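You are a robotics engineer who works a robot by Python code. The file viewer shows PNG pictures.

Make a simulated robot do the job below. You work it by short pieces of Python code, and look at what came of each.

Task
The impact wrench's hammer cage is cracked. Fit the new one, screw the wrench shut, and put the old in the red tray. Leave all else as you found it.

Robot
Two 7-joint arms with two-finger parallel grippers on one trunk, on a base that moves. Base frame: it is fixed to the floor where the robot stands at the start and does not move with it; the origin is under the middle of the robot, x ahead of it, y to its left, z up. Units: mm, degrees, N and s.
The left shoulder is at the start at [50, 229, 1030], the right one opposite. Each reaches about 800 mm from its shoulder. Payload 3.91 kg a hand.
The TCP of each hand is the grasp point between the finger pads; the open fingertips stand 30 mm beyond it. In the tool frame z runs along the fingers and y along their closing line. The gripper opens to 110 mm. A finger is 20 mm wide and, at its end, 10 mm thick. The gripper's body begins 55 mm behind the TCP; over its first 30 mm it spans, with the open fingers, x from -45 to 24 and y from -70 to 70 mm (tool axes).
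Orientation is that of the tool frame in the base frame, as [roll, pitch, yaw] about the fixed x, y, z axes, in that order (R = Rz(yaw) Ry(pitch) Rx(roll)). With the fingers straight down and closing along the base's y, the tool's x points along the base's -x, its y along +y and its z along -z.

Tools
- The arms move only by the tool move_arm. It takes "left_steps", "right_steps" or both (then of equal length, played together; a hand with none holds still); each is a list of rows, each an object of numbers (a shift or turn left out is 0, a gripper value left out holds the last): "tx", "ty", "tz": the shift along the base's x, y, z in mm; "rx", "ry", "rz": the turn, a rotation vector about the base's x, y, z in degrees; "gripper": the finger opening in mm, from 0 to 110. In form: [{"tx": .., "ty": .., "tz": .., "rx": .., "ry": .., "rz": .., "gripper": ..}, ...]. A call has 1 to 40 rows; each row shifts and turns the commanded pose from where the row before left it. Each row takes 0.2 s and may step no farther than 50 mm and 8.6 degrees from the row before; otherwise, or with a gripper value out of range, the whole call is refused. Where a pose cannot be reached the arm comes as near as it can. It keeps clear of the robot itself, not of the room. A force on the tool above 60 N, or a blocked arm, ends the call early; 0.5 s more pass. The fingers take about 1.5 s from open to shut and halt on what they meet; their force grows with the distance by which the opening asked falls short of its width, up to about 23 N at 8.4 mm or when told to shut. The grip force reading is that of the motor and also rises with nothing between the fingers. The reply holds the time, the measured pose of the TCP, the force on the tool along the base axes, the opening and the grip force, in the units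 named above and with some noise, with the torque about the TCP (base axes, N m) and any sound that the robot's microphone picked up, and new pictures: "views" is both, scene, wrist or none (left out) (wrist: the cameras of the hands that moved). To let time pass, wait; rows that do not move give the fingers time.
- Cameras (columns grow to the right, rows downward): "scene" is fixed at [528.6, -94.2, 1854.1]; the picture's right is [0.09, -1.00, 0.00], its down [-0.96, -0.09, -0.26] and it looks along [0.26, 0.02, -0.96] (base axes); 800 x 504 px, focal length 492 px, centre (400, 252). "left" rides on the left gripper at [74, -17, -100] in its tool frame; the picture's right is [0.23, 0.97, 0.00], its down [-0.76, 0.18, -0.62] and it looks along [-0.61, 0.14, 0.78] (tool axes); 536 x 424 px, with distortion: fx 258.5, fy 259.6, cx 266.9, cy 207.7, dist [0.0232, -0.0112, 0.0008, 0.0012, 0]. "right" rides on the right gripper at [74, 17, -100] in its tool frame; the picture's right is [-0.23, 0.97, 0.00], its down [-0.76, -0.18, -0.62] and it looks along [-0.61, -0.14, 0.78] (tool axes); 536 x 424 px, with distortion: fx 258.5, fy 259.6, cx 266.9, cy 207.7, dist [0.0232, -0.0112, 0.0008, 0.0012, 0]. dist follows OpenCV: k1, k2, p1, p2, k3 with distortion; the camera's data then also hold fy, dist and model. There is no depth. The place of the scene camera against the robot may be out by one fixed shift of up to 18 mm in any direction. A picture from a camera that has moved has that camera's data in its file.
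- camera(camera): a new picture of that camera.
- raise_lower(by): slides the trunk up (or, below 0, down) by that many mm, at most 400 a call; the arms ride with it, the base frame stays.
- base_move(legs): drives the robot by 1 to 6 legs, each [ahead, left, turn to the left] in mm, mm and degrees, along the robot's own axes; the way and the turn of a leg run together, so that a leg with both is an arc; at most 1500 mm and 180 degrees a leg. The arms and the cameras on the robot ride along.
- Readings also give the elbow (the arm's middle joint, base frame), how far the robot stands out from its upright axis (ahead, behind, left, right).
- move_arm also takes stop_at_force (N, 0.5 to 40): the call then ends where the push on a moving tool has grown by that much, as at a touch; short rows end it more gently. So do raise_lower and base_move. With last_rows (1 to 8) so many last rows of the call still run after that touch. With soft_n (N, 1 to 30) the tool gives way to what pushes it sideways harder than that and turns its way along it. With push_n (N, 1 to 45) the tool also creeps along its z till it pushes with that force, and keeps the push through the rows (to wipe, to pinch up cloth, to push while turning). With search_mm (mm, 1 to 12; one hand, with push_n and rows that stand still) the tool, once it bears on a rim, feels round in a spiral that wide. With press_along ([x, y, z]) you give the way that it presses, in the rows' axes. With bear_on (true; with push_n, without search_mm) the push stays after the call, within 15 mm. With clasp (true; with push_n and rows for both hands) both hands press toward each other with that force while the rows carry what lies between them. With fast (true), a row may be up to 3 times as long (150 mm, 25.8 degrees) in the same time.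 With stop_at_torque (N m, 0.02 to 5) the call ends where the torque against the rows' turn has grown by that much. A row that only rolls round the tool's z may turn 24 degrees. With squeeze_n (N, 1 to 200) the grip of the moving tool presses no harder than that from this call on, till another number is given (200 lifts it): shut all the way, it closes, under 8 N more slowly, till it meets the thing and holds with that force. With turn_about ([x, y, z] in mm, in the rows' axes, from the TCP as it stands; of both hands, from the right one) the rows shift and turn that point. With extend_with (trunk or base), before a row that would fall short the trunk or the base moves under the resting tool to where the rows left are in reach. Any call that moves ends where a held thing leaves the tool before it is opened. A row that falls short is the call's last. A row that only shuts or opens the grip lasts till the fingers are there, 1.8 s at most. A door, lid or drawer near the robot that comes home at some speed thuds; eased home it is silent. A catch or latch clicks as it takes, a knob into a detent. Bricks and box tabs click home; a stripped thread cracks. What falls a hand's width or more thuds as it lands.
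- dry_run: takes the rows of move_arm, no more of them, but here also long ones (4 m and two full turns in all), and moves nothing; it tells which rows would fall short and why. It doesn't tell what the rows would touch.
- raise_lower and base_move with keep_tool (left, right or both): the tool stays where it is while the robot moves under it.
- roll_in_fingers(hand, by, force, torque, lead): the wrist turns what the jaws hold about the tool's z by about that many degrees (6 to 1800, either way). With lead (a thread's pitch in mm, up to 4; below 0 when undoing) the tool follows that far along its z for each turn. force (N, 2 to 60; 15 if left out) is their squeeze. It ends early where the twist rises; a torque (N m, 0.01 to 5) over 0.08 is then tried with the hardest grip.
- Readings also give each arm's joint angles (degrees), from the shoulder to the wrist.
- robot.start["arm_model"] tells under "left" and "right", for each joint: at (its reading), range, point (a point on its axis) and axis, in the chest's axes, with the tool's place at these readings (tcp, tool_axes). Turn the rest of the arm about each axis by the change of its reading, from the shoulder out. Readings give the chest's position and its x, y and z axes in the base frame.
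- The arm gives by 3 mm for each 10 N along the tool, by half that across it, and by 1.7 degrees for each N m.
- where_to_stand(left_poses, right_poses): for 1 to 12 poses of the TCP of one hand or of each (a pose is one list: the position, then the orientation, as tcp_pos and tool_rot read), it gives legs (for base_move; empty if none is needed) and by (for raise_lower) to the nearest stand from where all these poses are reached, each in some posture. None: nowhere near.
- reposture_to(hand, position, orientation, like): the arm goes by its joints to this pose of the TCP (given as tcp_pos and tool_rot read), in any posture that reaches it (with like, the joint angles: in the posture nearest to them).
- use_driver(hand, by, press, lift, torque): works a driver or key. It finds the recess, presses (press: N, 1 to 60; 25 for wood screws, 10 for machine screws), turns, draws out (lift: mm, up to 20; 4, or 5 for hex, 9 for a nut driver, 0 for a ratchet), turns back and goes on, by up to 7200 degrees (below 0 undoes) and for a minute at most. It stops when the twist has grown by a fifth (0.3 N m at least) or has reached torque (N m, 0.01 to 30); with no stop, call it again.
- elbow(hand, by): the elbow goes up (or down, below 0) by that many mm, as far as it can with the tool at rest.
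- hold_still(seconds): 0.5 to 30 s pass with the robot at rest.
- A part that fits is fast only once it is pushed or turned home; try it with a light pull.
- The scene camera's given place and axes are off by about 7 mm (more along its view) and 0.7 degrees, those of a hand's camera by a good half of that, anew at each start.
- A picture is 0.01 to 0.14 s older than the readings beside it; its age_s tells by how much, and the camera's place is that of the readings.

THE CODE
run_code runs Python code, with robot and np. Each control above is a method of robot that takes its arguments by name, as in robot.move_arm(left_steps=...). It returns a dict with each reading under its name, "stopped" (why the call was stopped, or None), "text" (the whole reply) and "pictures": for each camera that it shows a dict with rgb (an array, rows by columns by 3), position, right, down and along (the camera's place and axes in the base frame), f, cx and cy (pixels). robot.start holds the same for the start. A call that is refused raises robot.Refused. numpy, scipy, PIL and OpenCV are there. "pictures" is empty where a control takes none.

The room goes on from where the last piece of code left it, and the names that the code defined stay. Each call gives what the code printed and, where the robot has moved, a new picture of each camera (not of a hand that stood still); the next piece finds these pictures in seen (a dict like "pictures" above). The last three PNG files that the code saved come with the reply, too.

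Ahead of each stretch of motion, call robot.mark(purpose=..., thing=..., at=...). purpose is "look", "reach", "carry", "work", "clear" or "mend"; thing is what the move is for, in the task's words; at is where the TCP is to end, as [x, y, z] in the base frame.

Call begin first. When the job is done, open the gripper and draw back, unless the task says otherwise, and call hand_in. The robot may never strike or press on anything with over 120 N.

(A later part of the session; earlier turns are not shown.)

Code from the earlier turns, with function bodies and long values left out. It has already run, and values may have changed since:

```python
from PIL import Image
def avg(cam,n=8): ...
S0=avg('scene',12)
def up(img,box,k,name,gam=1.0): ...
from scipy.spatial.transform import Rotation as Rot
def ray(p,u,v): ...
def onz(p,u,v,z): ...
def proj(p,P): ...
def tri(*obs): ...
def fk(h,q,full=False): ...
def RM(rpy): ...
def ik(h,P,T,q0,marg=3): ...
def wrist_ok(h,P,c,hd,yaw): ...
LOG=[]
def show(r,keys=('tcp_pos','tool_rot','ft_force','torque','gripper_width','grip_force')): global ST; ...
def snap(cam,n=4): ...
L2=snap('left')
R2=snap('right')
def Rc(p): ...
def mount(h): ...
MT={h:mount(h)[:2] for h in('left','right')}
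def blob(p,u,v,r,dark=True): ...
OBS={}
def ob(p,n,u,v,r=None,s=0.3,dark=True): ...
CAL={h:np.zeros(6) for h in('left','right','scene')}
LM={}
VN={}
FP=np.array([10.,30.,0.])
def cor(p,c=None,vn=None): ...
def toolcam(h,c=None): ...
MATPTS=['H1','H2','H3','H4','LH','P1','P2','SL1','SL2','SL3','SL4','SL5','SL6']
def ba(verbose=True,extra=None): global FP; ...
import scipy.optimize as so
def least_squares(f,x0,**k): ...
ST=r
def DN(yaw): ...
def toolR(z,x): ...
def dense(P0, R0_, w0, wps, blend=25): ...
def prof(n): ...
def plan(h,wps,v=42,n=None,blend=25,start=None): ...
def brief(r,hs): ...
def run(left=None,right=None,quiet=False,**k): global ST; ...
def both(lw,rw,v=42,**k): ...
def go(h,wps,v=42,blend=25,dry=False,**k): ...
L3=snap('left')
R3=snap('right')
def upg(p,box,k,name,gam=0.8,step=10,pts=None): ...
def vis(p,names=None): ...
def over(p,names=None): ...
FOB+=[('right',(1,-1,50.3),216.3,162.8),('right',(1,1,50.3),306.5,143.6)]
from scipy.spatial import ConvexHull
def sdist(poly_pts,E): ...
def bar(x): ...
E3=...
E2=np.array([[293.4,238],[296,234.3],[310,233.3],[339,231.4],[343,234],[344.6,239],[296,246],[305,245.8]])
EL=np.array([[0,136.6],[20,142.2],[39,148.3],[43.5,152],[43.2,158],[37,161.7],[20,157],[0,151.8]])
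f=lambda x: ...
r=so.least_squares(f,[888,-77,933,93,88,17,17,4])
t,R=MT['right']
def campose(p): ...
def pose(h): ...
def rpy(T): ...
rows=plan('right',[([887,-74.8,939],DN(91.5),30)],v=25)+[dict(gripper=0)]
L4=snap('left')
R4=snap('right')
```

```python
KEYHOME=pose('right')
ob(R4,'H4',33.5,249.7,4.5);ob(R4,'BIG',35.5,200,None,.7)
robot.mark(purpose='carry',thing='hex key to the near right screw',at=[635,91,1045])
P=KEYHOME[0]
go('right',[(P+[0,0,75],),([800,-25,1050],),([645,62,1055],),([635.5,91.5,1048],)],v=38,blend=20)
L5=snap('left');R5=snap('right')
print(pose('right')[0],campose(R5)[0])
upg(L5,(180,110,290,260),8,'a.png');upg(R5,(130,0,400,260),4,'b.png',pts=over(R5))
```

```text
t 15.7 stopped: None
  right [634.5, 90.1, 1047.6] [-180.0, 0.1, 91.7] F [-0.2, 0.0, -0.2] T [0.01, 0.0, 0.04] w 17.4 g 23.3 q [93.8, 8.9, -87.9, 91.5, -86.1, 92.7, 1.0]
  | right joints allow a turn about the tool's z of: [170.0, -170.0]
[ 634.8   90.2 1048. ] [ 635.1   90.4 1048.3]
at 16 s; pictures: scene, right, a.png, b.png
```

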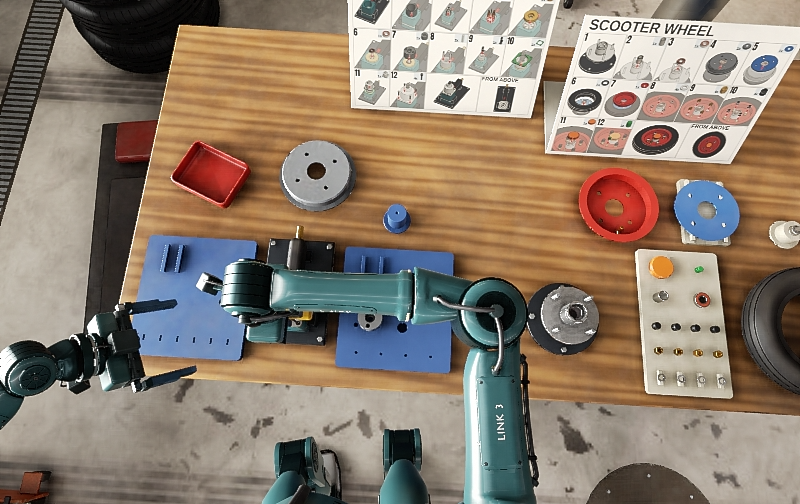

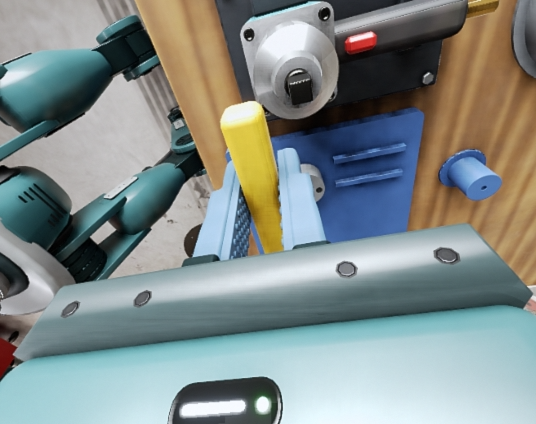

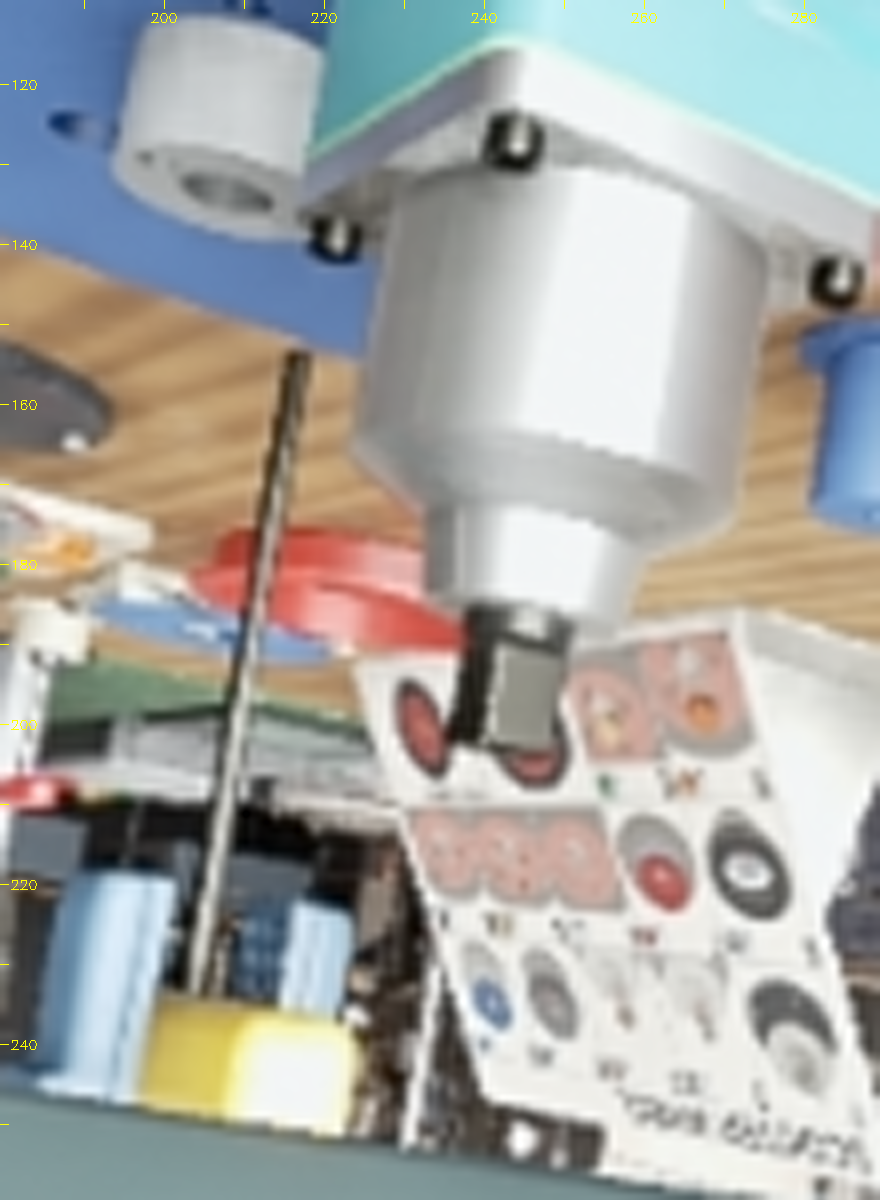

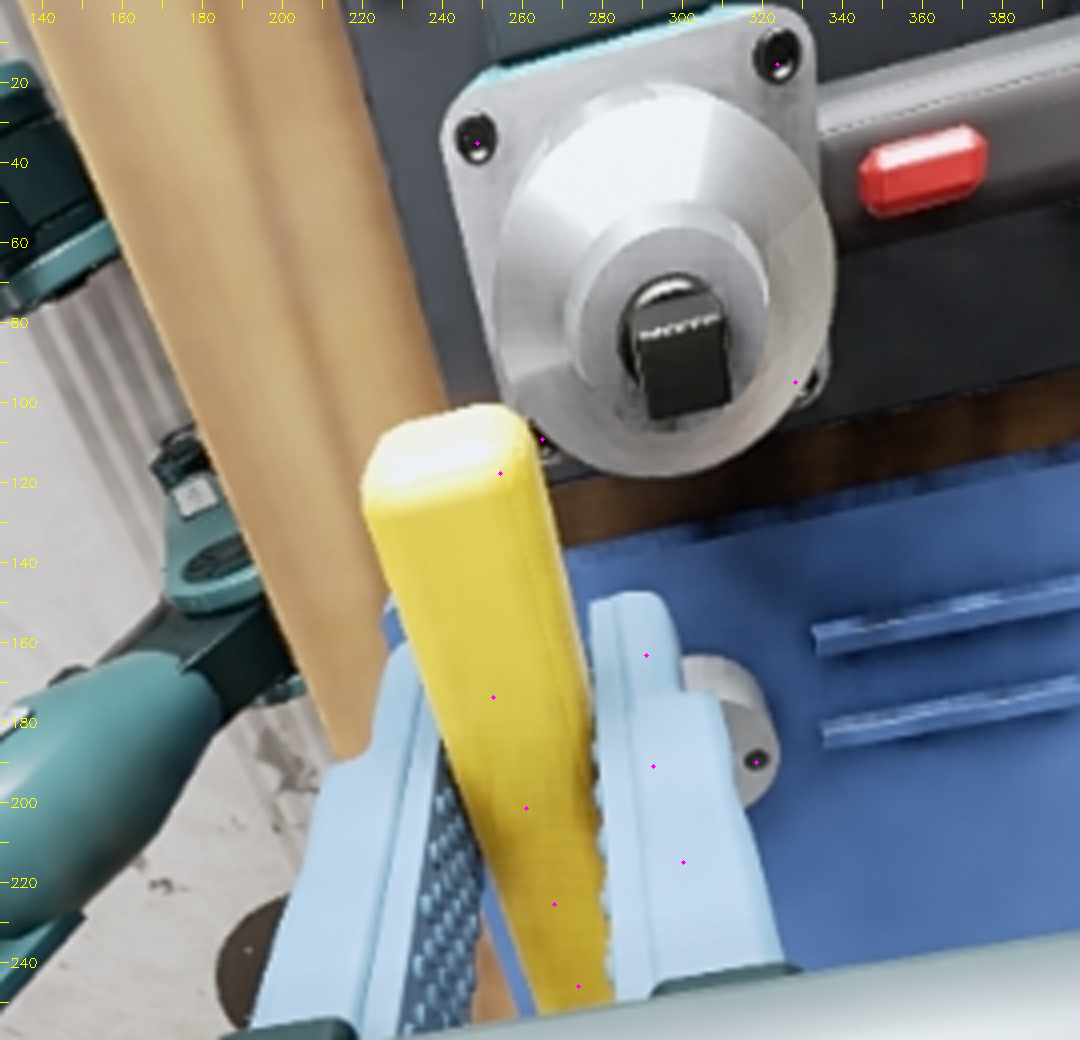

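```python
ob(R5,'sNL',248.3,34,None,.5);ob(R5,'sFL',323.5,13.3,None,.5);ob(R5,'CB',318.5,189.5,4);ob(R5,'KH',486,186,3.5,.4)
ob(R2,'B3',0,0) if False else None
import inspect
def square(P):
    c=(P['sNL']+P['sNR']+P['sFL']+P['sFR'])/4;a=np.radians(1.25);ex=np.array([np.cos(a),np.sin(a),0]);ey=np.array([-ex[1],ex[0],0])
    u=(P['sFL']+P['sFR']-P['sNL']-P['sNR'])/4;u[2]=0;v=np.array([-u[1],u[0],0])
    return np.r_[P['sFL']-(c+u+v),P['sFR']-(c+u-v),P['sNL']-(c-u+v),P['sNR']-(c-u-v)]/0.05
VS=np.array([.5,.5,.5,.1,.1,.1])
def ba(verbose=True,extra=square,only=None):
    global FP
    names=sorted({n for _,n in OBS});views=sorted({i for i,_ in OBS if LOG[i]['cam']!='scene'})
    for n in names:
        if n not in LM:
            o=[(cor(LOG[i]),*OBS[(i,m)][:2]) for i,m in OBS if m==n]
            LM[n]=tri(*o)[0] if len(o)>1 else onz(*o[0],840)
    x0=np.r_[CAL['left'],CAL['right'],CAL['scene'],FP,np.concatenate([LM[n] for n in names]),np.concatenate([VN.get(i,np.zeros(6)) for i in views])]
    byv={}
    for (i,n),o in OBS.items(): byv.setdefault(i,[]).append((names.index(n),*o))
    byv={i:np.array(v) for i,v in byv.items()}
    nl=len(names);mi=[names.index(n) for n in MATPTS if n in names]
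    def unpack(x): return dict(left=x[:6],right=x[6:12],scene=x[12:18]),x[18:21],x[21:21+3*nl].reshape(-1,3),x[21+3*nl:].reshape(-1,6)
    def f(x,det=False):
        C,fp,P,V=unpack(x);res=[];D={}
        for i,a in byv.items():
            p=LOG[i];q=cor(p,C[p['cam']],V[views.index(i)] if i in views else np.zeros(6))
            e=np.atleast_2d(proj(q,P[a[:,0].astype(int)]))-a[:,1:3];D[i]=e;res.append((e/a[:,3:4]).ravel())
        for h in('left','right'):
            q=toolcam(h,C[h]);F=[o for o in FOB if o[0]==h]
            e=proj(q,np.array([[o[1][0]*fp[0],o[1][1]*(o[1][2]/2+fp[2]),fp[1]] for o in F]))-np.array([o[2:] for o in F]);D[h]=e;res.append(e.ravel()/0.5)
            res.append(C[h]/[2.5,2.5,2.5,.35,.35,.35])
        res.append(C['scene']/[12,12,12,.6,.6,.6]);res.append((fp-[10,30,0])/[1,.7,.5])
        res.append((V/VS).ravel());res.append((P[mi,2]-P[mi,2].mean())/0.15)
        res.append((P[:,2]-880)/500)
        if extra: res.append(extra({n:P[k] for k,n in enumerate(names)}))
        return D if det else np.concatenate(res)
    r=least_squares(f,x0,loss='soft_l1')
    C,FP,P,V=unpack(r.x);CAL.update(C)
    for k,n in enumerate(names): LM[n]=P[k]
    for k,i in enumerate(views): VN[i]=V[k]
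    sd=np.sqrt(np.diag(np.linalg.pinv(r.jac.T@r.jac)));sC,_,sP,_=unpack(sd)
    if verbose:
        with np.printoptions(precision=2):
            print('cost',round(r.cost,1),'n',len(r.fun),'FP',FP)
            for h in ('left','right'): print(h,C[h],sC[h])
            for k,n in enumerate(names):
                if (n in only if only else not n.startswith(('SL','B1','B2','B4','LH'))): print(n,P[k],sP[k])
            D=f(r.x,True)
            for i,a in byv.items():
                bad=[(names[int(a[k,0])],D[i][k]) for k in range(len(a)) if np.abs(D[i][k]).max()>2.5*a[k,3]]
                if bad or i>=len(LOG)-6: print('view',i,LOG[i]['cam'],'rms',round(float(np.sqrt((D[i]**2).mean())),2),VN.get(i),bad)
            print('fing',np.abs(D['left']).max().round(2),np.abs(D['right']).max().round(2))
ba()
VN[L5['id']]=VN[L3['id']];print(L5['position'],L3['position'])
def tpose(p):  # tool pose with this view's correction
    P,T=campose(p);vn=VN.get(p['id'],np.zeros(6));dR=Rot.from_rotvec(np.radians(vn[3:])).as_matrix()
    return p['position']+vn[:3]+dR@(P-p['position']),dR@T
P,T=tpose(R5);print(P,rpy(T))
def onplane(q,u,v,P0,n):
    o,d=ray(q,u,v);return o+d*((P0-o)@n)/(d@n)
for uv in((216.7,153.4),(204.6,233)):
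    X=onplane(cor(L5),*uv,P,T[:,1]);print(X,T.T@(X-P))
    X=onplane(cor(L5),*uv,P-1.5*T[:,0],T[:,0]);print('  ',X,T.T@(X-P))
```

```text
cost 30.2 n 355 FP [ 9.94 29.36  0.6 ]
left [ 1.77  0.51  4.24 -0.32  0.04  0.17] [0.31 0.49 0.68 0.11 0.09 0.08]
right [ 1.12  0.57 -0.45  0.14  0.07 -0.06] [0.29 0.52 0.69 0.12 0.09 0.08]
BIG [ 651.98 -105.32  835.68] [0.61 0.51 0.89]
CA [646.56 -37.1  864.55] [0.77 0.72 2.06]
CB [680.66 -42.13 864.02] [0.52 0.44 0.8 ]
H1 [595.29 -16.99 836.1 ] [0.53 0.48 0.74]
H2 [596.42 -66.7  836.08] [0.53 0.46 0.74]
H3 [ 597.31 -116.66  836.09] [0.56 0.46 0.73]
H4 [ 598.28 -166.4   836.12] [0.56 0.49 0.74]
KE1 [886.89 -33.31 933.04] [0.52 0.58 1.26]
KH [886.24 -75.28 869.87] [1.03 0.9  1.37]
P1 [650.18 -11.15 836.1 ] [0.95 0.92 0.74]
sFL [689.71 147.94 915.28] [0.46 0.47 0.72]
sFR [690.97  92.12 915.28] [0.48 0.49 0.72]
sNL [633.88 146.68 915.28] [0.44 0.44 0.72]
sNR [635.15  90.85 915.28] [0.46 0.46 0.72]
view 8 right rms 0.14 [ 0.01  0.15 -0.18  0.02 -0.05  0.05] []
view 7 left rms 0.39 [ 0.06  0.36 -0.01 -0.01  0.01  0.08] []
view 10 right rms 0.37 [-0.06 -0.09  0.19 -0.03  0.04  0.04] []
view 12 right rms 0.14 [ 0.2  -0.35 -0.2  -0.02  0.01 -0.02] []
fing 0.66 0.62
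[ 507.6  385.3 1029.5] [ 507.5  385.6 1029.3]
[ 635.3   90.  1048.2] [-179.9    0.1   91.6]
[635.3  83.7 932.1] [ -6.  -0. 116.]
   [633.4  88.2 933.6] [ -1.5  -1.7 114.6]
[ 635.2   91.8 1032. ] [ 1.8  0.  16.2]
   [ 636.6   88.5 1032. ] [-1.5  1.3 16.1]
at 16 s; pictures: none, as the robot has not moved
```

```python
def plane_n(p,a,b):
    q=cor(p);n=np.cross(ray(q,*a)[1],ray(q,*b)[1]);return n/np.linalg.norm(n)
N=np.array([plane_n(R2,(313.3,215),(316.6,232.7)),plane_n(L2,(36.5,128.8),(16,140.7)),plane_n(L3,(289.2,174.3),(286.6,196))])
d=np.linalg.svd(N)[2][-1];d/=d[2]
with np.printoptions(precision=3): print('shaft in stand',d,N@d,N)
upg(R5,(205,90,300,260),7,'a.png');upg(L5,(185,145,235,255),11,'b.png')
print(np.abs(R5['rgb'][105:250,235:262]-R4['rgb'][105:250,235:262]).mean())
```

```text
shaft in stand [ 0.036 -0.014  1.   ] [ 0.001 -0.009  0.008] [[ 0.192 -0.981 -0.019]
 [-0.682 -0.732  0.006]
 [-0.769 -0.638  0.027]]
11.6742656449553
at 16 s; pictures: a.png, b.png
```

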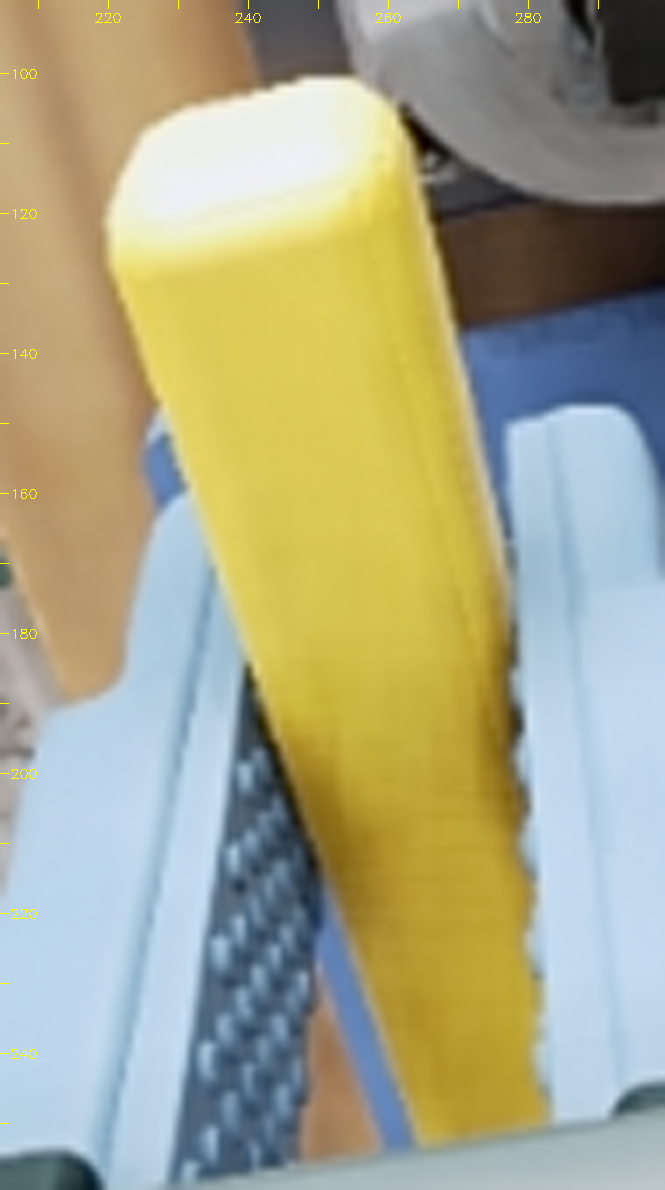

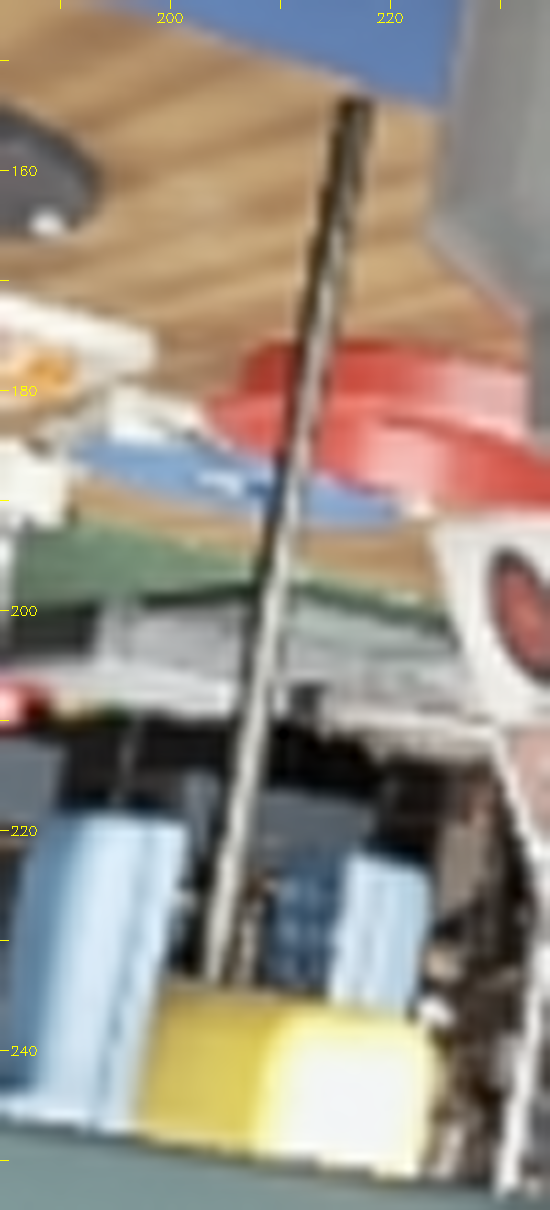

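```python
pts=np.array([[10,-9.3,29.4],[10,9.3,29.4],[-10,9.3,29.4],[0,0,15],[0,0,60],[0,0,115],[41,0,5]])
uv=proj(cor(L5),P+pts@T.T);print(uv)
upg(L5,(185,145,235,255),11,'b.png',pts=uv)
g=L5['rgb'].mean(2)
for y in (156,160,165,170,178,186,190,194,200,204,210,216,222,228,232): 
    c=int(round(216.7+(y-153.4)*(-12.6/79.6)));print(y,c-4,g[y,c-4:c+5].round(0))
# handle pose in the tool frame from the right camera
def bar2(x,shape):
    L,w,hh,r=shape;Pp=[]
    for s in(-1,1):
        for t in np.radians(np.arange(7.5,360,15)):
            for (dl,dr) in((0,1.5),(1.5,0)):
                Pp.append([s*(L/2-dl),np.sign(np.cos(t))*(w/2-r)+(r-dr)*np.cos(t),np.sign(np.sin(t))*(hh/2-r)+(r-dr)*np.sin(t)])
    return np.array(Pp)@Rot.from_rotvec(np.radians(x[3:6])).as_matrix().T+x[:3]
E5=np.array([[219.8,121],[221,114],[225,108],[231,104.3],[241,102],[250,100],[257,101.3],[261.5,107],[265,120],[270,141],[276,169],[221,129],[226.5,146],[235,169],[243,192],[250,212],[257,233],[263.5,251]])
f=lambda x:np.r_[sdist(proj(toolcam('right'),bar2(x,(x[6],18,18,x[7]))),E5)/.4,x[1]/.3,x[5]/.3,(x[6]-86)/1.5,(x[7]-4.5)/1,(x[2]-5.5)/1]
r=so.least_squares(f,[-1.5,0,5,0,0,0,86,4.5]);print(r.x.round(2).tolist(),np.sqrt(np.diag(np.linalg.inv(r.jac.T@r.jac))).round(2).tolist(),r.fun.round(1))
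```

```text
[[201.7 220.8]
 [216.6 223.4]
 [210.1 222.9]
 [203.9 233.9]
 [210.6 196.8]
 [218.5 153.3]
 [216.3 245.9]]
156 212 [106. 110. 117.  74.  43.  66.  78. 148. 144.]
160 212 [137. 137. 108.  34.  60.  64. 126. 124. 121.]
165 211 [138. 146. 137.  40.  79.  69. 116. 133. 127.]
170 210 [154. 158. 148.  50. 104.  99. 106. 149. 146.]
178 209 [ 76.  79.  51.  59. 143. 103.  99. 100. 103.]
186 208 [147. 126.  49.  97. 172. 116. 119. 128. 134.]
190 207 [144. 138.  78.  72. 186. 130. 150. 158. 157.]
194 206 [132. 137. 113.  51. 165. 144. 121. 134. 136.]
200 205 [100. 108.  71.  59. 199. 164. 114. 147. 144.]
204 205 [163. 144.  69. 152. 190. 113. 159. 156. 162.]
210 204 [ 68.  66.  39. 124. 192.  74.  54.  37.  56.]
216 203 [ 86.  77.  40. 133. 182.  84.  29.  26.  22.]
222 202 [ 68.  51.  44. 154. 164.  89.  69.  73.  71.]
228 201 [ 77.  30.  43. 164. 184.  70.  83.  60.  26.]
232 200 [ 44.  16.   7.  60. 156.  72.  62. 107.  42.]
[-0.4, -0.34, 6.16, 1.39, -1.27, -0.08, 86.02, 6.11] [0.78, 0.17, 0.76, 2.9, 1.19, 0.27, 1.5, 0.7] [-2.6 -1.7 -1.1  1.5  0.8  0.5 -0.9 -0.9  0.2  0.3 -1.   1.1  1.8  0.4
  0.1 -0.2  0.2 -0.6 -1.1 -0.3  0.   1.6  0.7]
at 16 s; pictures: b.png
```

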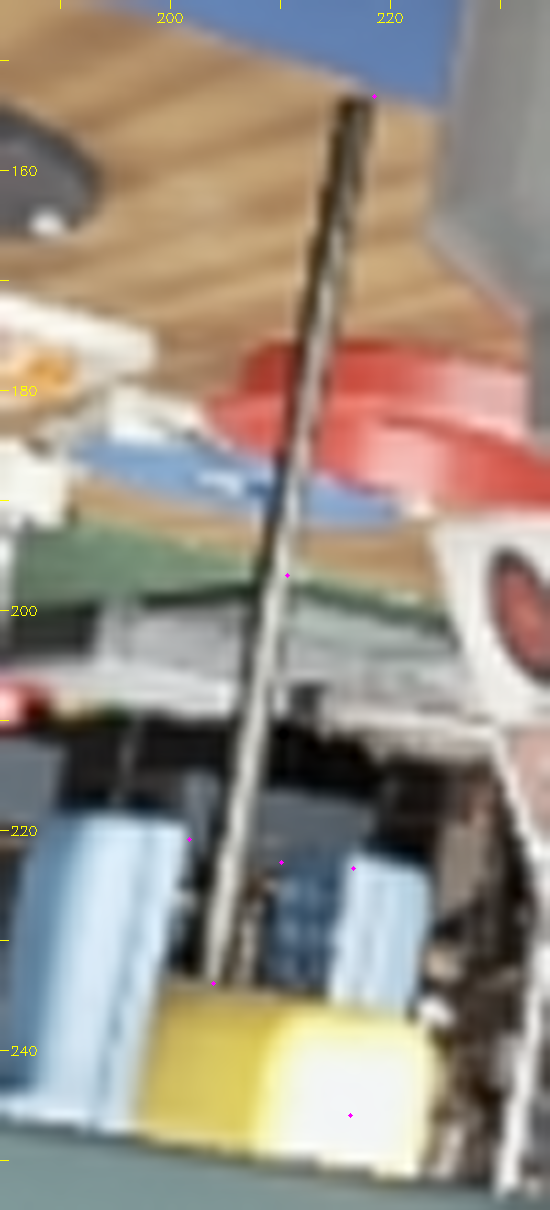

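```python
TIP=np.array([-1.5,-2.0,114.6]);HEAD=918.0
T=DN(11.6);tgt=np.r_[LM['sNR'][:2],HEAD+8]-T@TIP
robot.mark(purpose='work',thing='near right screw',at=tgt.tolist())
go('right',[(tgt,T)],v=45)
L6=snap('left');R6=snap('right');VN[L6['id']]=VN[L3['id']]
P,T=pose('right');print(P,campose(R6)[0],tgt)
pts=np.array([[10,-9.3,29.4],[10,9.3,29.4],[-10,9.3,29.4],[-10,-9.3,29.4],[0,0,15],[0,0,60],[0,0,114.6]])
uv=proj(cor(L6),P+pts@T.T);print(uv)
upg(L6,(185,130,240,245),11,'a.png',pts=uv);upg(R6,(130,0,400,260),4,'b.png',pts=over(R6))
```

```text
t 18.5 stopped: None
  right [637.7, 89.6, 1040.8] [-179.9, 0.0, 11.3] F [0.1, 0.0, -0.4] T [0.01, 0.0, -0.01] w 17.4 g 22.7 q [96.2, 9.3, -92.0, 91.6, -83.9, 88.7, 80.8]
  | right joints allow a turn about the tool's z of: [90.0, -250.0]
[ 637.8   89.6 1041. ] [ 637.8   89.5 1041.2] [ 637.    89.2 1040.6]
[[218.9 217.7]
 [215.1 217.9]
 [199.1 215. ]
 [202.1 214.7]
 [206.7 228.2]
 [213.4 191.6]
 [221.3 148.8]]
at 18 s; pictures: scene, right, a.png, b.png
```

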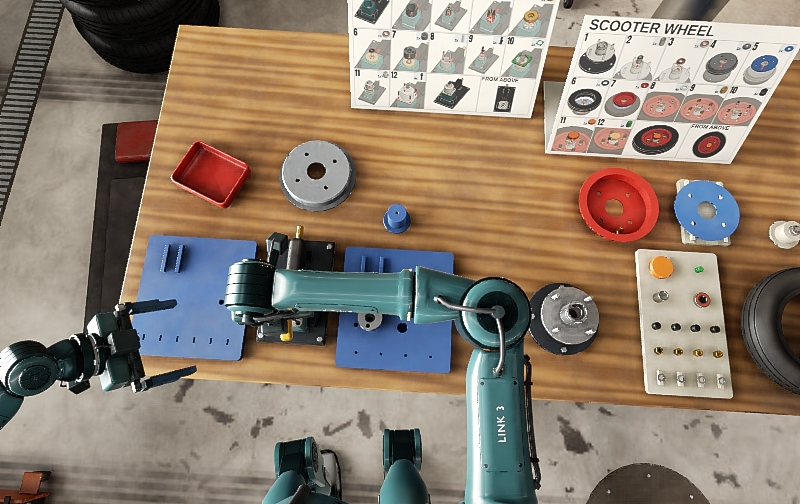

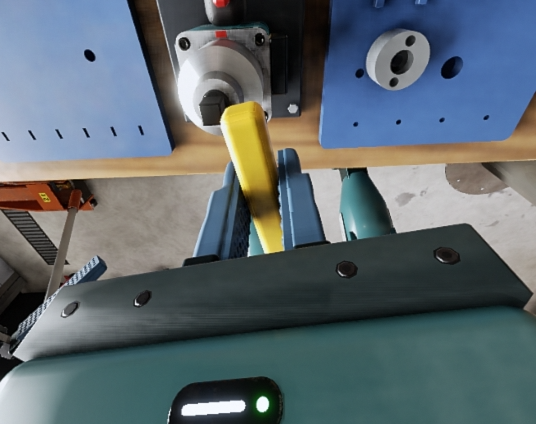

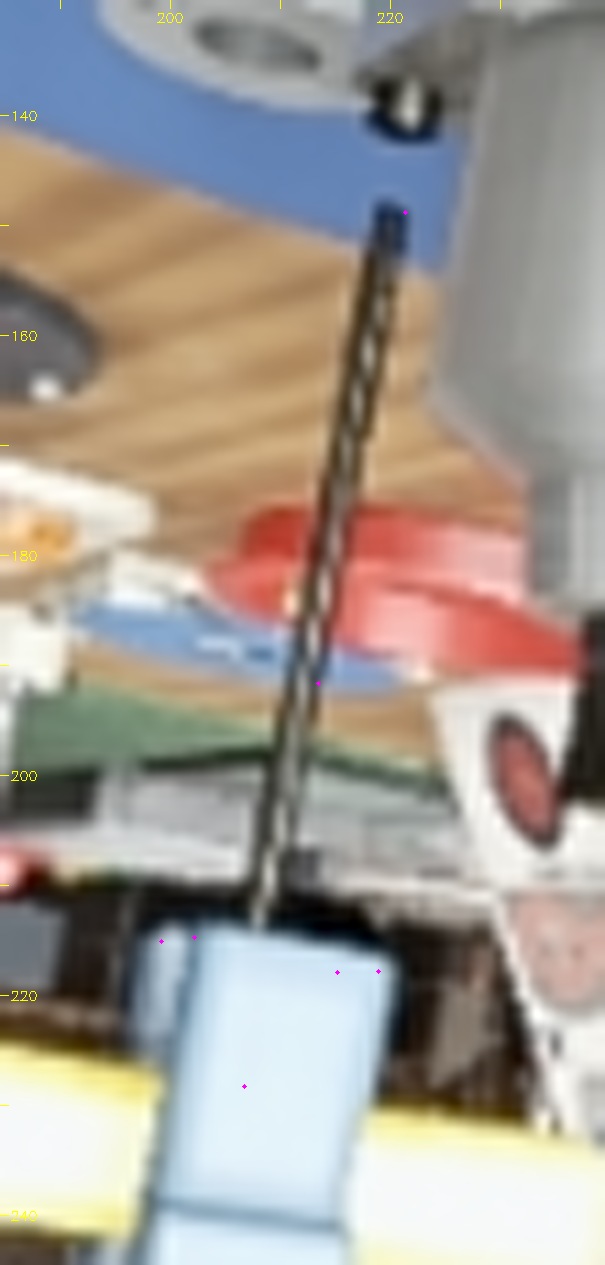

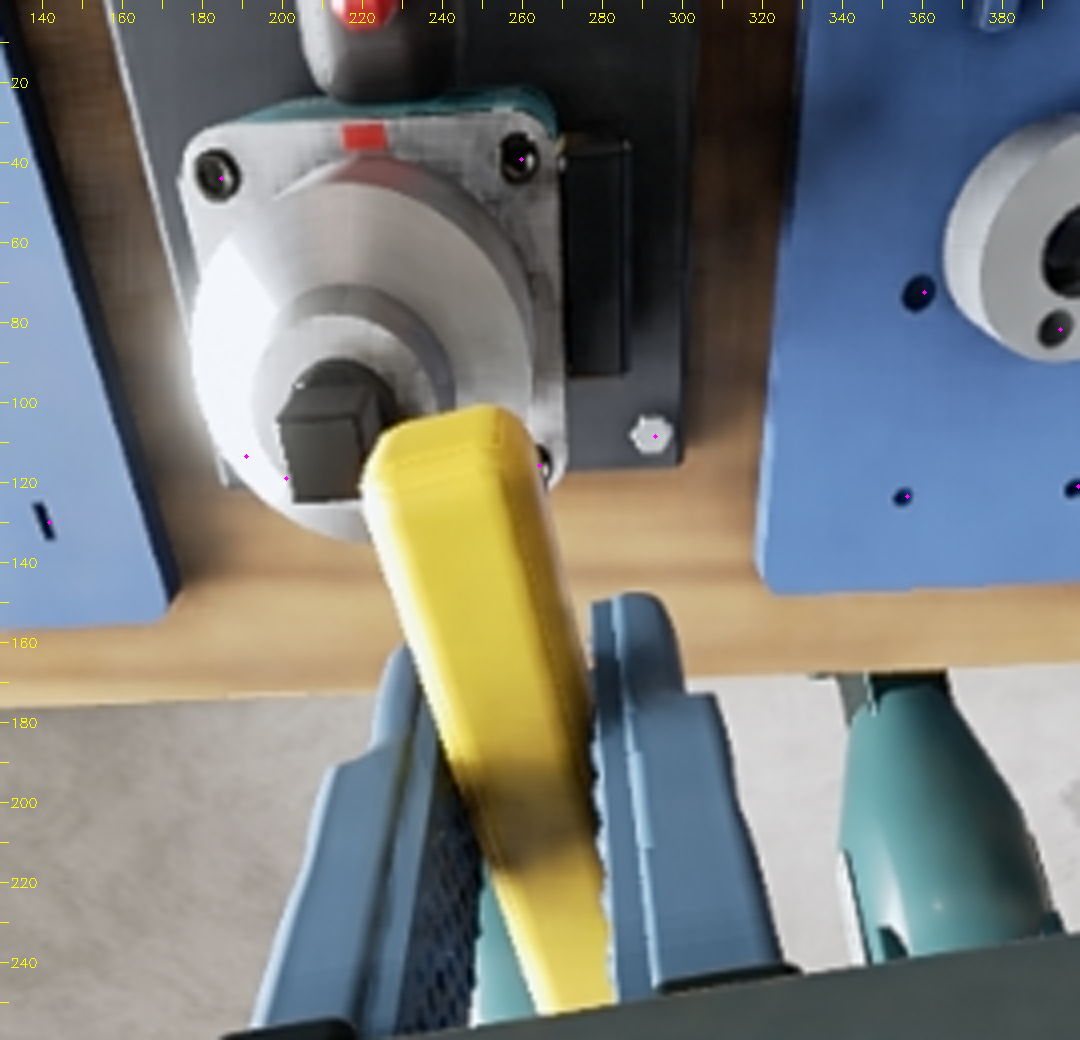

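```python
def auto(p,spec,verbose=True):
    v=vis(p)
    for n,r in spec.items():
        if n in v:
            ob(p,n,*v[n],r)
            if verbose and (p['id'],n) in OBS: print(n,(np.array(OBS[(p['id'],n)][:2])-v[n]).round(1),end='; ')
    print()
auto(R6,dict(H1=4.5,H2=4.5,H3=4.5,H4=4.5,P1=6,LH=8.5,SL1=7,SL2=7,SL3=7,SL4=7,CA=6,CB=7))
ob(R6,'sFL',183.4,43.2,None,.5);ob(R6,'sFR',259.2,39,None,.5);ob(R6,'B2',292.2,108,None,.5)
ba()
VN[L5['id']]=VN[L6['id']]=VN[L3['id']]
def f(x):
    o=[]
    for pl,pr,uv in((L5,R5,(216.7,153.4)),(L6,R6,(220.1,148.0))):
        P,T=tpose(pr);o.append(proj(cor(pl),P+T@x)-uv)
    return np.concatenate(o)
r=so.least_squares(f,TIP);print(r.x,r.fun);TIP=r.x
P,T=tpose(R6);print(P,'tip',P+T@TIP,'screw',LM['sNR'])
```

```text
H1 [-1.1  0.5]; H2 [-0.9  0.6]; H3 [-1.   0.8]; H4 [-0.7  0.6]; P1 [-1.   0.3]; LH [-1.2 -0.6]; SL1 [-1.3 -0.2]; SL2 [-1.4 -0.5]; SL3 [-1.5 -0.5]; SL4 [-1.5 -0.3]; CA [-1.4  0.1]; CB [-0.9  0.4]; 
cost 34.5 n 391 FP [ 9.94 29.33  0.6 ]
left [ 1.8   0.51  4.17 -0.34  0.03  0.19] [0.3  0.48 0.65 0.1  0.09 0.07]
right [ 1.13  0.63 -0.42  0.16  0.08 -0.08] [0.25 0.48 0.63 0.1  0.08 0.07]
BIG [ 651.96 -105.21  835.74] [0.53 0.48 0.86]
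CA [646.72 -36.75 863.92] [0.41 0.41 0.89]
CB [680.69 -41.98 864.08] [0.39 0.38 0.76]
H1 [595.24 -16.74 836.17] [0.41 0.4  0.7 ]
H2 [596.36 -66.56 836.16] [0.41 0.4  0.7 ]
H3 [ 597.2  -116.51  836.16] [0.44 0.42 0.7 ]
H4 [ 598.31 -166.36  836.2 ] [0.46 0.45 0.7 ]
KE1 [886.87 -33.21 933.16] [0.51 0.56 1.21]
KH [886.29 -75.17 869.91] [1.   0.88 1.32]
P1 [650.24 -10.81 836.17] [0.44 0.45 0.71]
sFL [689.9  148.03 915.35] [0.36 0.37 0.69]
sFR [691.09  92.08 915.35] [0.37 0.37 0.69]
sNL [633.95 146.84 915.35] [0.36 0.37 0.69]
sNR [635.15  90.9  915.35] [0.37 0.37 0.69]
view 10 right rms 0.4 [-0.09 -0.05  0.21 -0.02  0.05  0.03] []
view 12 right rms 0.13 [ 0.26 -0.28 -0.15 -0.02 -0.   -0.04] []
view 14 right rms 0.12 [-0.14 -0.43 -0.29 -0.04 -0.02  0.12] []
fing 0.69 0.58
[ -1.6  -1.7 114.6] [-0. -0. -0.  0.]
[ 637.7   88.9 1040.9] tip [635.8  90.5 926.3] screw [635.1  90.9 915.3]
at 18 s; pictures: none, as the robot has not moved
```

```python
def drive(by,press=10,lift=5,**k):
    global ST
    r=robot.use_driver(hand='right',by=by,press=press,lift=lift,**k);ST=r;brief(r,['right']);return r
r=drive(-2160)
L7=snap('left');VN[L7['id']]=VN[L3['id']]
P,T=pose('right');print('tip',P+T@TIP)
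upg(L7,(185,115,260,245),9,'a.png',pts=proj(cor(L7),[P+T@TIP,LM['sNR']]))
```

```text
t 81.3 stopped: the bit has found no recess
  right [640.1, 88.3, 1030.4] [179.9, -0.2, 66.4] F [0.7, -1.5, -0.2] T [0.03, 0.02, 0.02] w 17.4 g 23.2 q [92.5, 9.5, -89.6, 91.7, -87.7, 90.6, 25.8]
  | left_mean force: [0.0, 0.03, -0.03]
  | right_mean force: [0.0, -0.16, 3.1]
  | turned: 0.0
  | stopped: the bit has found no recess
tip [638.   88.5 915.1]
at 81 s; pictures: scene, right, a.png
```

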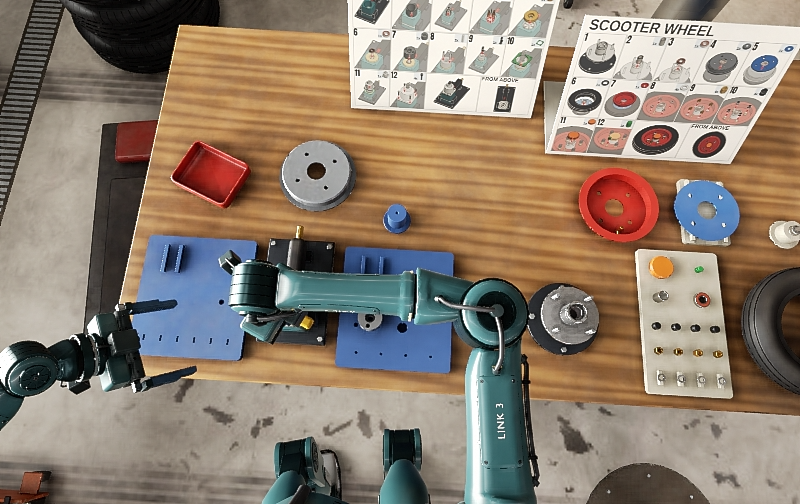

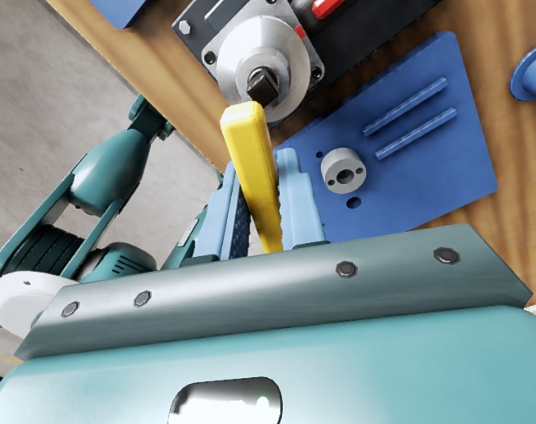

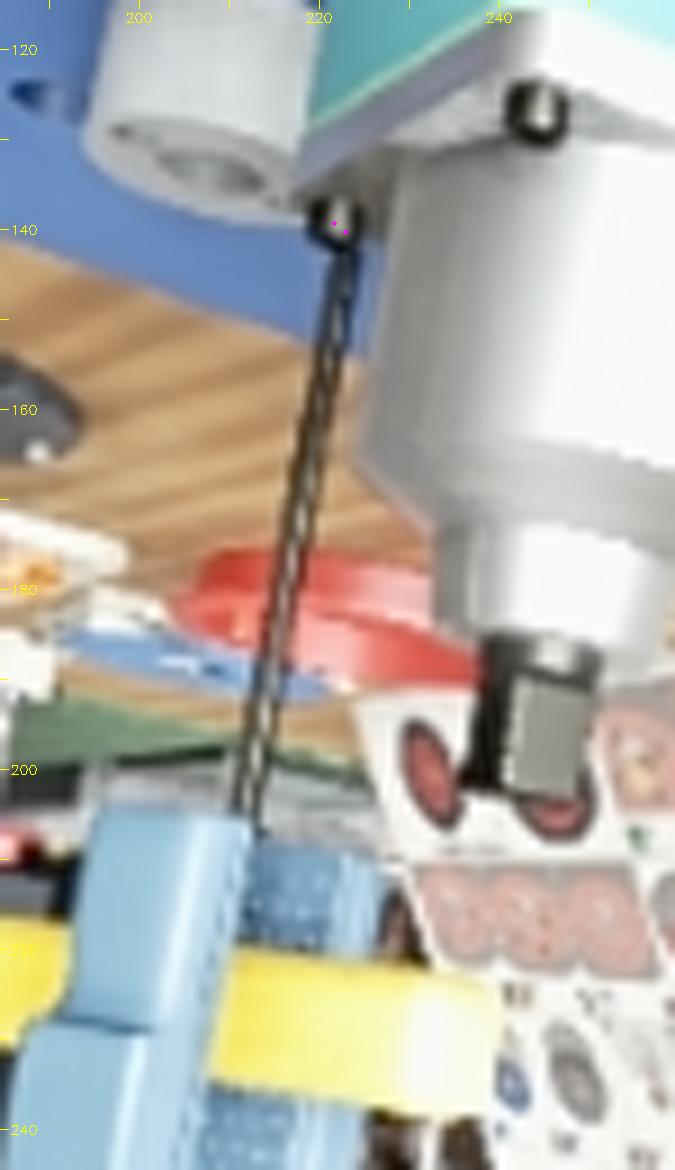

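```python
R7=snap('right',6);L7=snap('left',8);VN[L7['id']]=VN[L3['id']]
print(r['text'])
a=upg(R6,(205,90,300,260),6,None);b=upg(R7,(205,90,300,260),6,None);Image.fromarray(np.hstack([a,b])).save('a.png')
Image.fromarray(np.hstack([upg(p,(208,128,236,165),18,None,gam=0.6,step=2) for p in (L3,L6,L7)])).save('b.png')
Image.fromarray(np.vstack([np.hstack([upg(p,(int(u)-11,int(v)-11,int(u)+12,int(v)+12),20,None,gam=0.5,step=5) for p,u,v in row]) for row in (((R6,183.4,43.2),(R6,259.2,39),(R5,248.3,34)),((R5,323.5,13.3),(R7,209,58),(R7,317,73)))])).save('c.png')
```

```text
clock: 81.3
left_tcp_pos: [578.4, 285.0, 1010.3]
left_tool_rot: [179.7, 44.7, 116.8]
left_ft_force: [0.2, 0.2, 0.0]
left_mean force: [0.0, 0.03, -0.03]
left_torque: [0.01, 0.0, 0.03]
left_gripper_width: 109.8
left_grip_force: 0.1
left_joint angles: [70.4, 82.5, -80.2, 120.4, 115.1, -48.6, -49.0]
left_elbow: [245.4, 528.0, 1184.7]
right_tcp_pos: [640.1, 88.3, 1030.4]
right_tool_rot: [179.9, -0.2, 66.4]
right_ft_force: [0.7, -1.5, -0.2]
right_mean force: [0.0, -0.16, 3.1]
right_torque: [0.03, 0.02, 0.02]
right_gripper_width: 17.4
right_grip_force: 23.2
right_joint angles: [92.5, 9.5, -89.6, 91.7, -87.7, 90.6, 25.8]
right_elbow: [629.5, -211.2, 1212.6]
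trunk travel left (down, up): [-422.0, 81.0]
robot x, y, heading: [229.9, -18.2, 9.5]
stands out: [500.0, 295.0, 597.0, 310.0]
chest position: [231.8, -17.9, 1201.0]
chest axes: [[0.9851, 0.1721, -0.0001], [-0.1721, 0.9851, 0.0], [0.0001, 0.0, 1.0]]
turned: 0.0
stopped: the bit has found no recess
at 81 s; pictures: a.png, b.png, c.png
```

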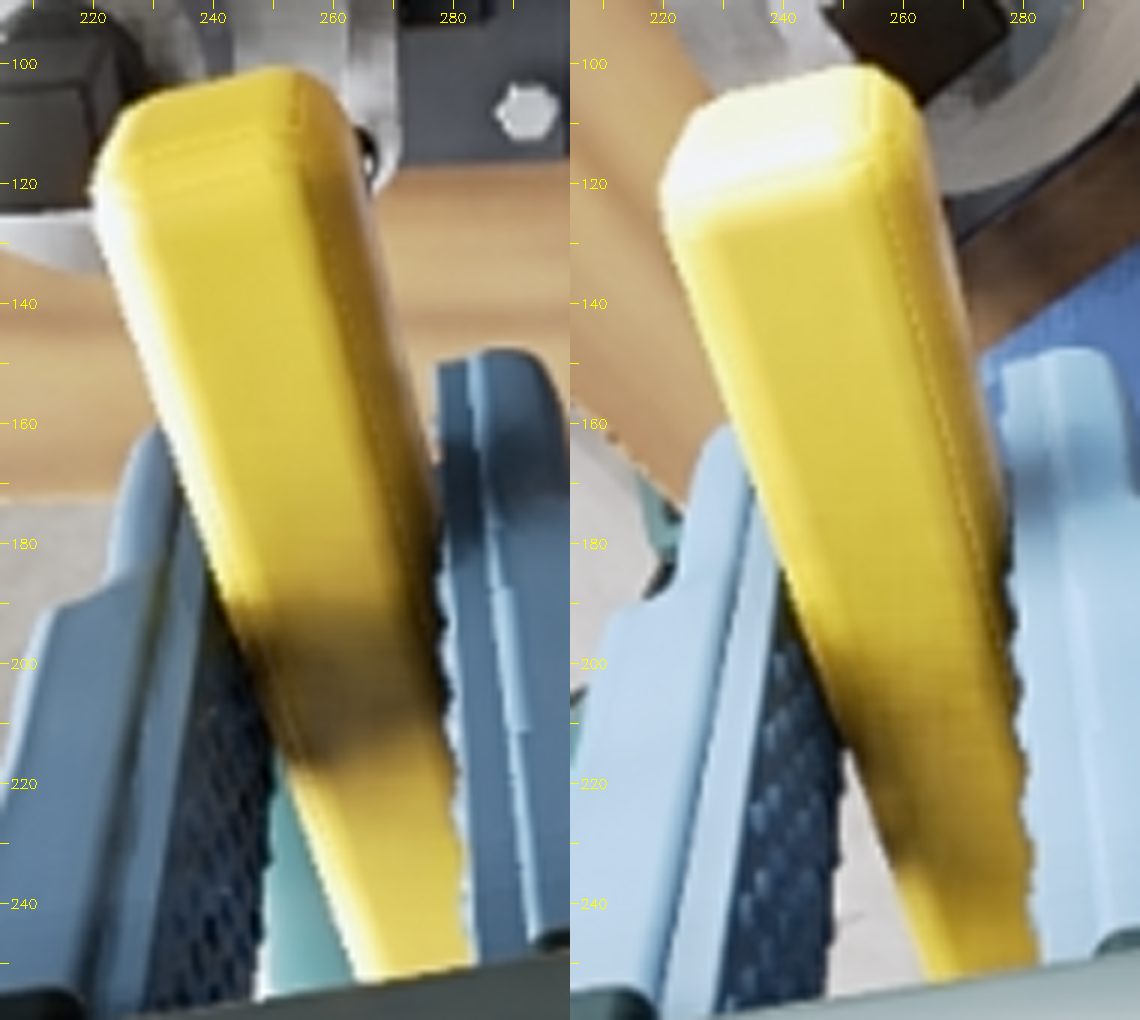

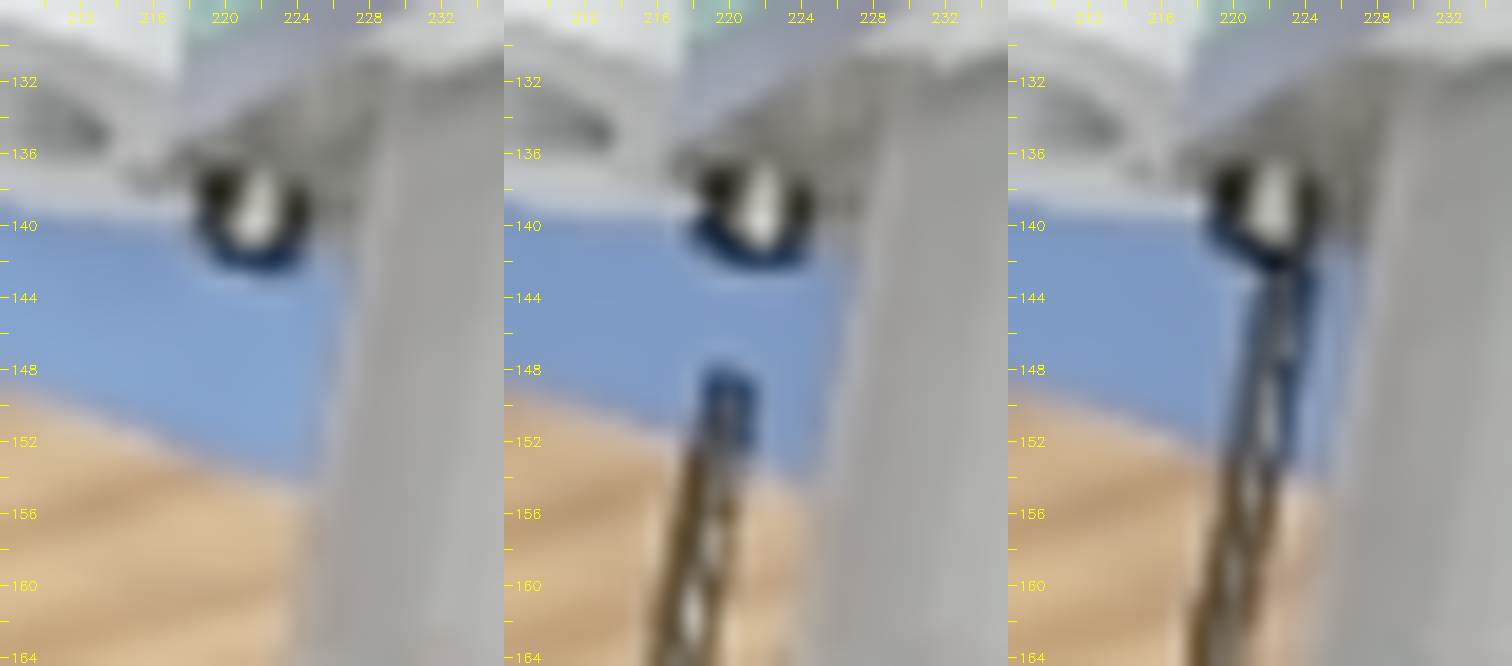

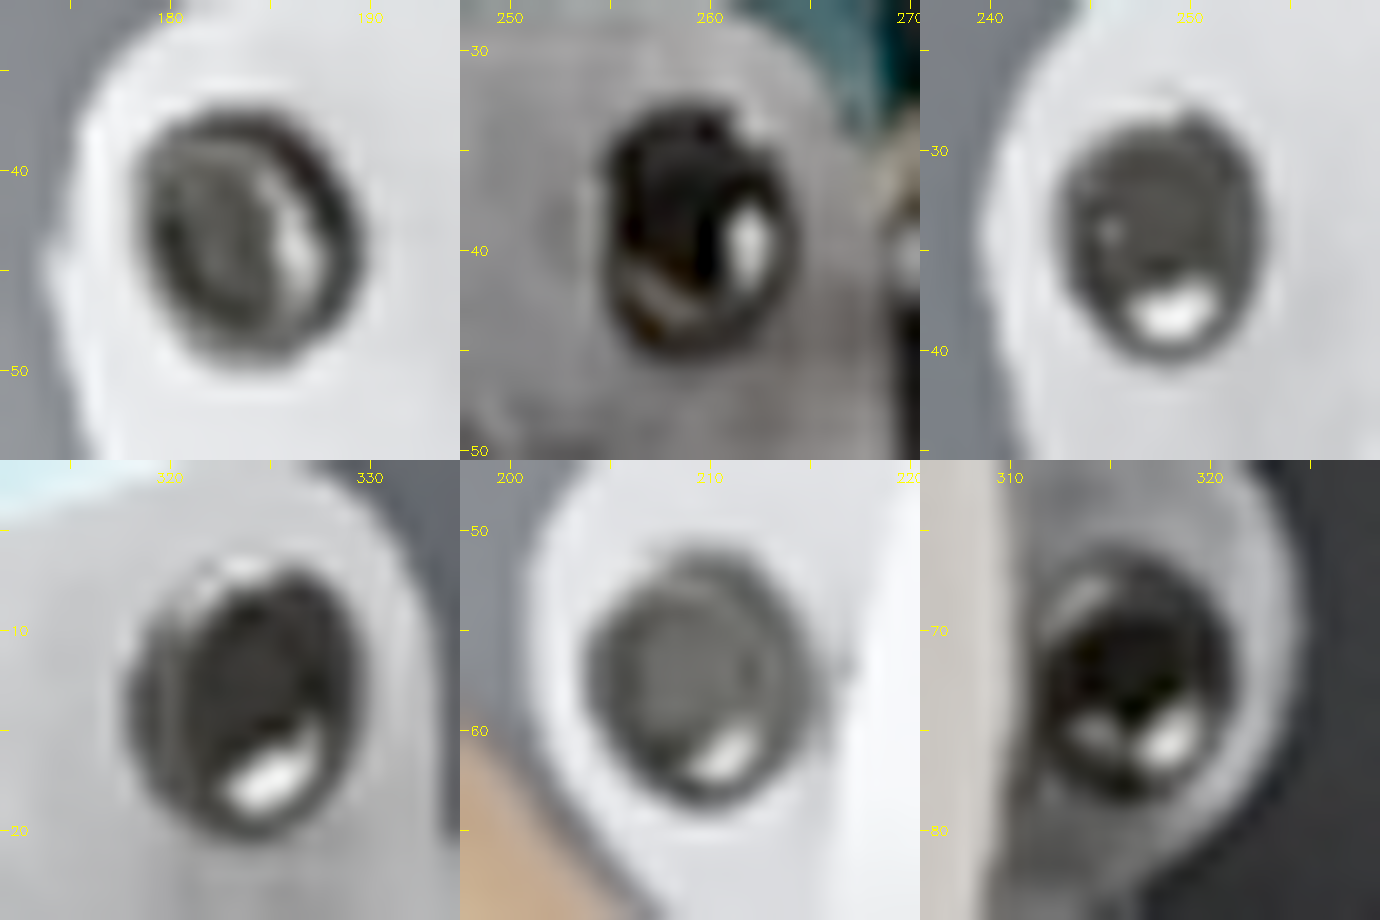

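```python
auto(R7,dict(CA=4.5,CB=4.5,P1=4.5,BIG=9))
ob(R7,'sNL',209.6,57.4,None,.4);ob(R7,'sFR',316.3,72.3,None,.4)
v=vis(R7);ob(R7,'B1',*v['B1'],8,.6,False)
ba(only=['sNR','sNL'])
VN[L7['id']]=VN[L3['id']]
P,T=tpose(R7);print(P,rpy(T),'tip',P+T@TIP,proj(cor(L7),[P+T@(TIP*k) for k in (1,.95,.8,.6,.4)]))
g=L7['rgb'].mean(2)
for y in (146,150,158,166,174,190,200): 
    c=int(round(222.8+(y-144)*(-11/62)));print(y,c-4,g[y,c-4:c+5].round(0))
```

```text
CA [-1.3 -1.1]; CB [-1.3 -1.4]; P1 [-1.3 -1.3]; BIG [-1.5 -1.5]; 
cost 38.5 n 411 FP [ 9.94 29.26  0.62]
left [ 1.75  0.58  4.04 -0.33  0.05  0.2 ] [0.3  0.47 0.64 0.1  0.09 0.07]
right [ 1.04  0.63 -0.55  0.13  0.12 -0.06] [0.24 0.47 0.62 0.09 0.07 0.07]
sNL [633.91 147.09 915.35] [0.33 0.34 0.68]
sNR [635.12  91.11 915.34] [0.33 0.33 0.68]
view 12 right rms 0.13 [ 0.21 -0.14 -0.21  0.02  0.01 -0.04] []
view 14 right rms 0.12 [-0.15 -0.27 -0.4  -0.   -0.02  0.12] []
view 16 right rms 0.09 [ 0.17 -0.67  0.35 -0.17 -0.03  0.04] []
fing 0.72 0.61
[ 639.8   88.6 1029.5] [179.8  -0.   66.3] tip [638.   87.8 914.9] [[222.6 140.3]
 [221.9 144.7]
 [219.7 157.9]
 [216.8 175.7]
 [213.8 193.9]]
146 218 [118. 119. 117.  55.  41.  53.  54. 109. 110.]
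150 218 [117. 118.  78.  44.  82.  44. 109. 117. 118.]
158 216 [134. 136. 139.  53.  49.  38.  73. 131. 122.]
166 215 [128. 126.  66.  36.  71.  54. 105. 128. 127.]
174 213 [134. 140. 128.  66.  59.  98.  69. 137. 129.]
190 211 [157. 160.  61.  89. 131.  94. 145. 155. 161.]
200 209 [133. 150.  74.  68. 127.  61. 109.  87.  73.]
at 81 s; pictures: none, as the robot has not moved
```

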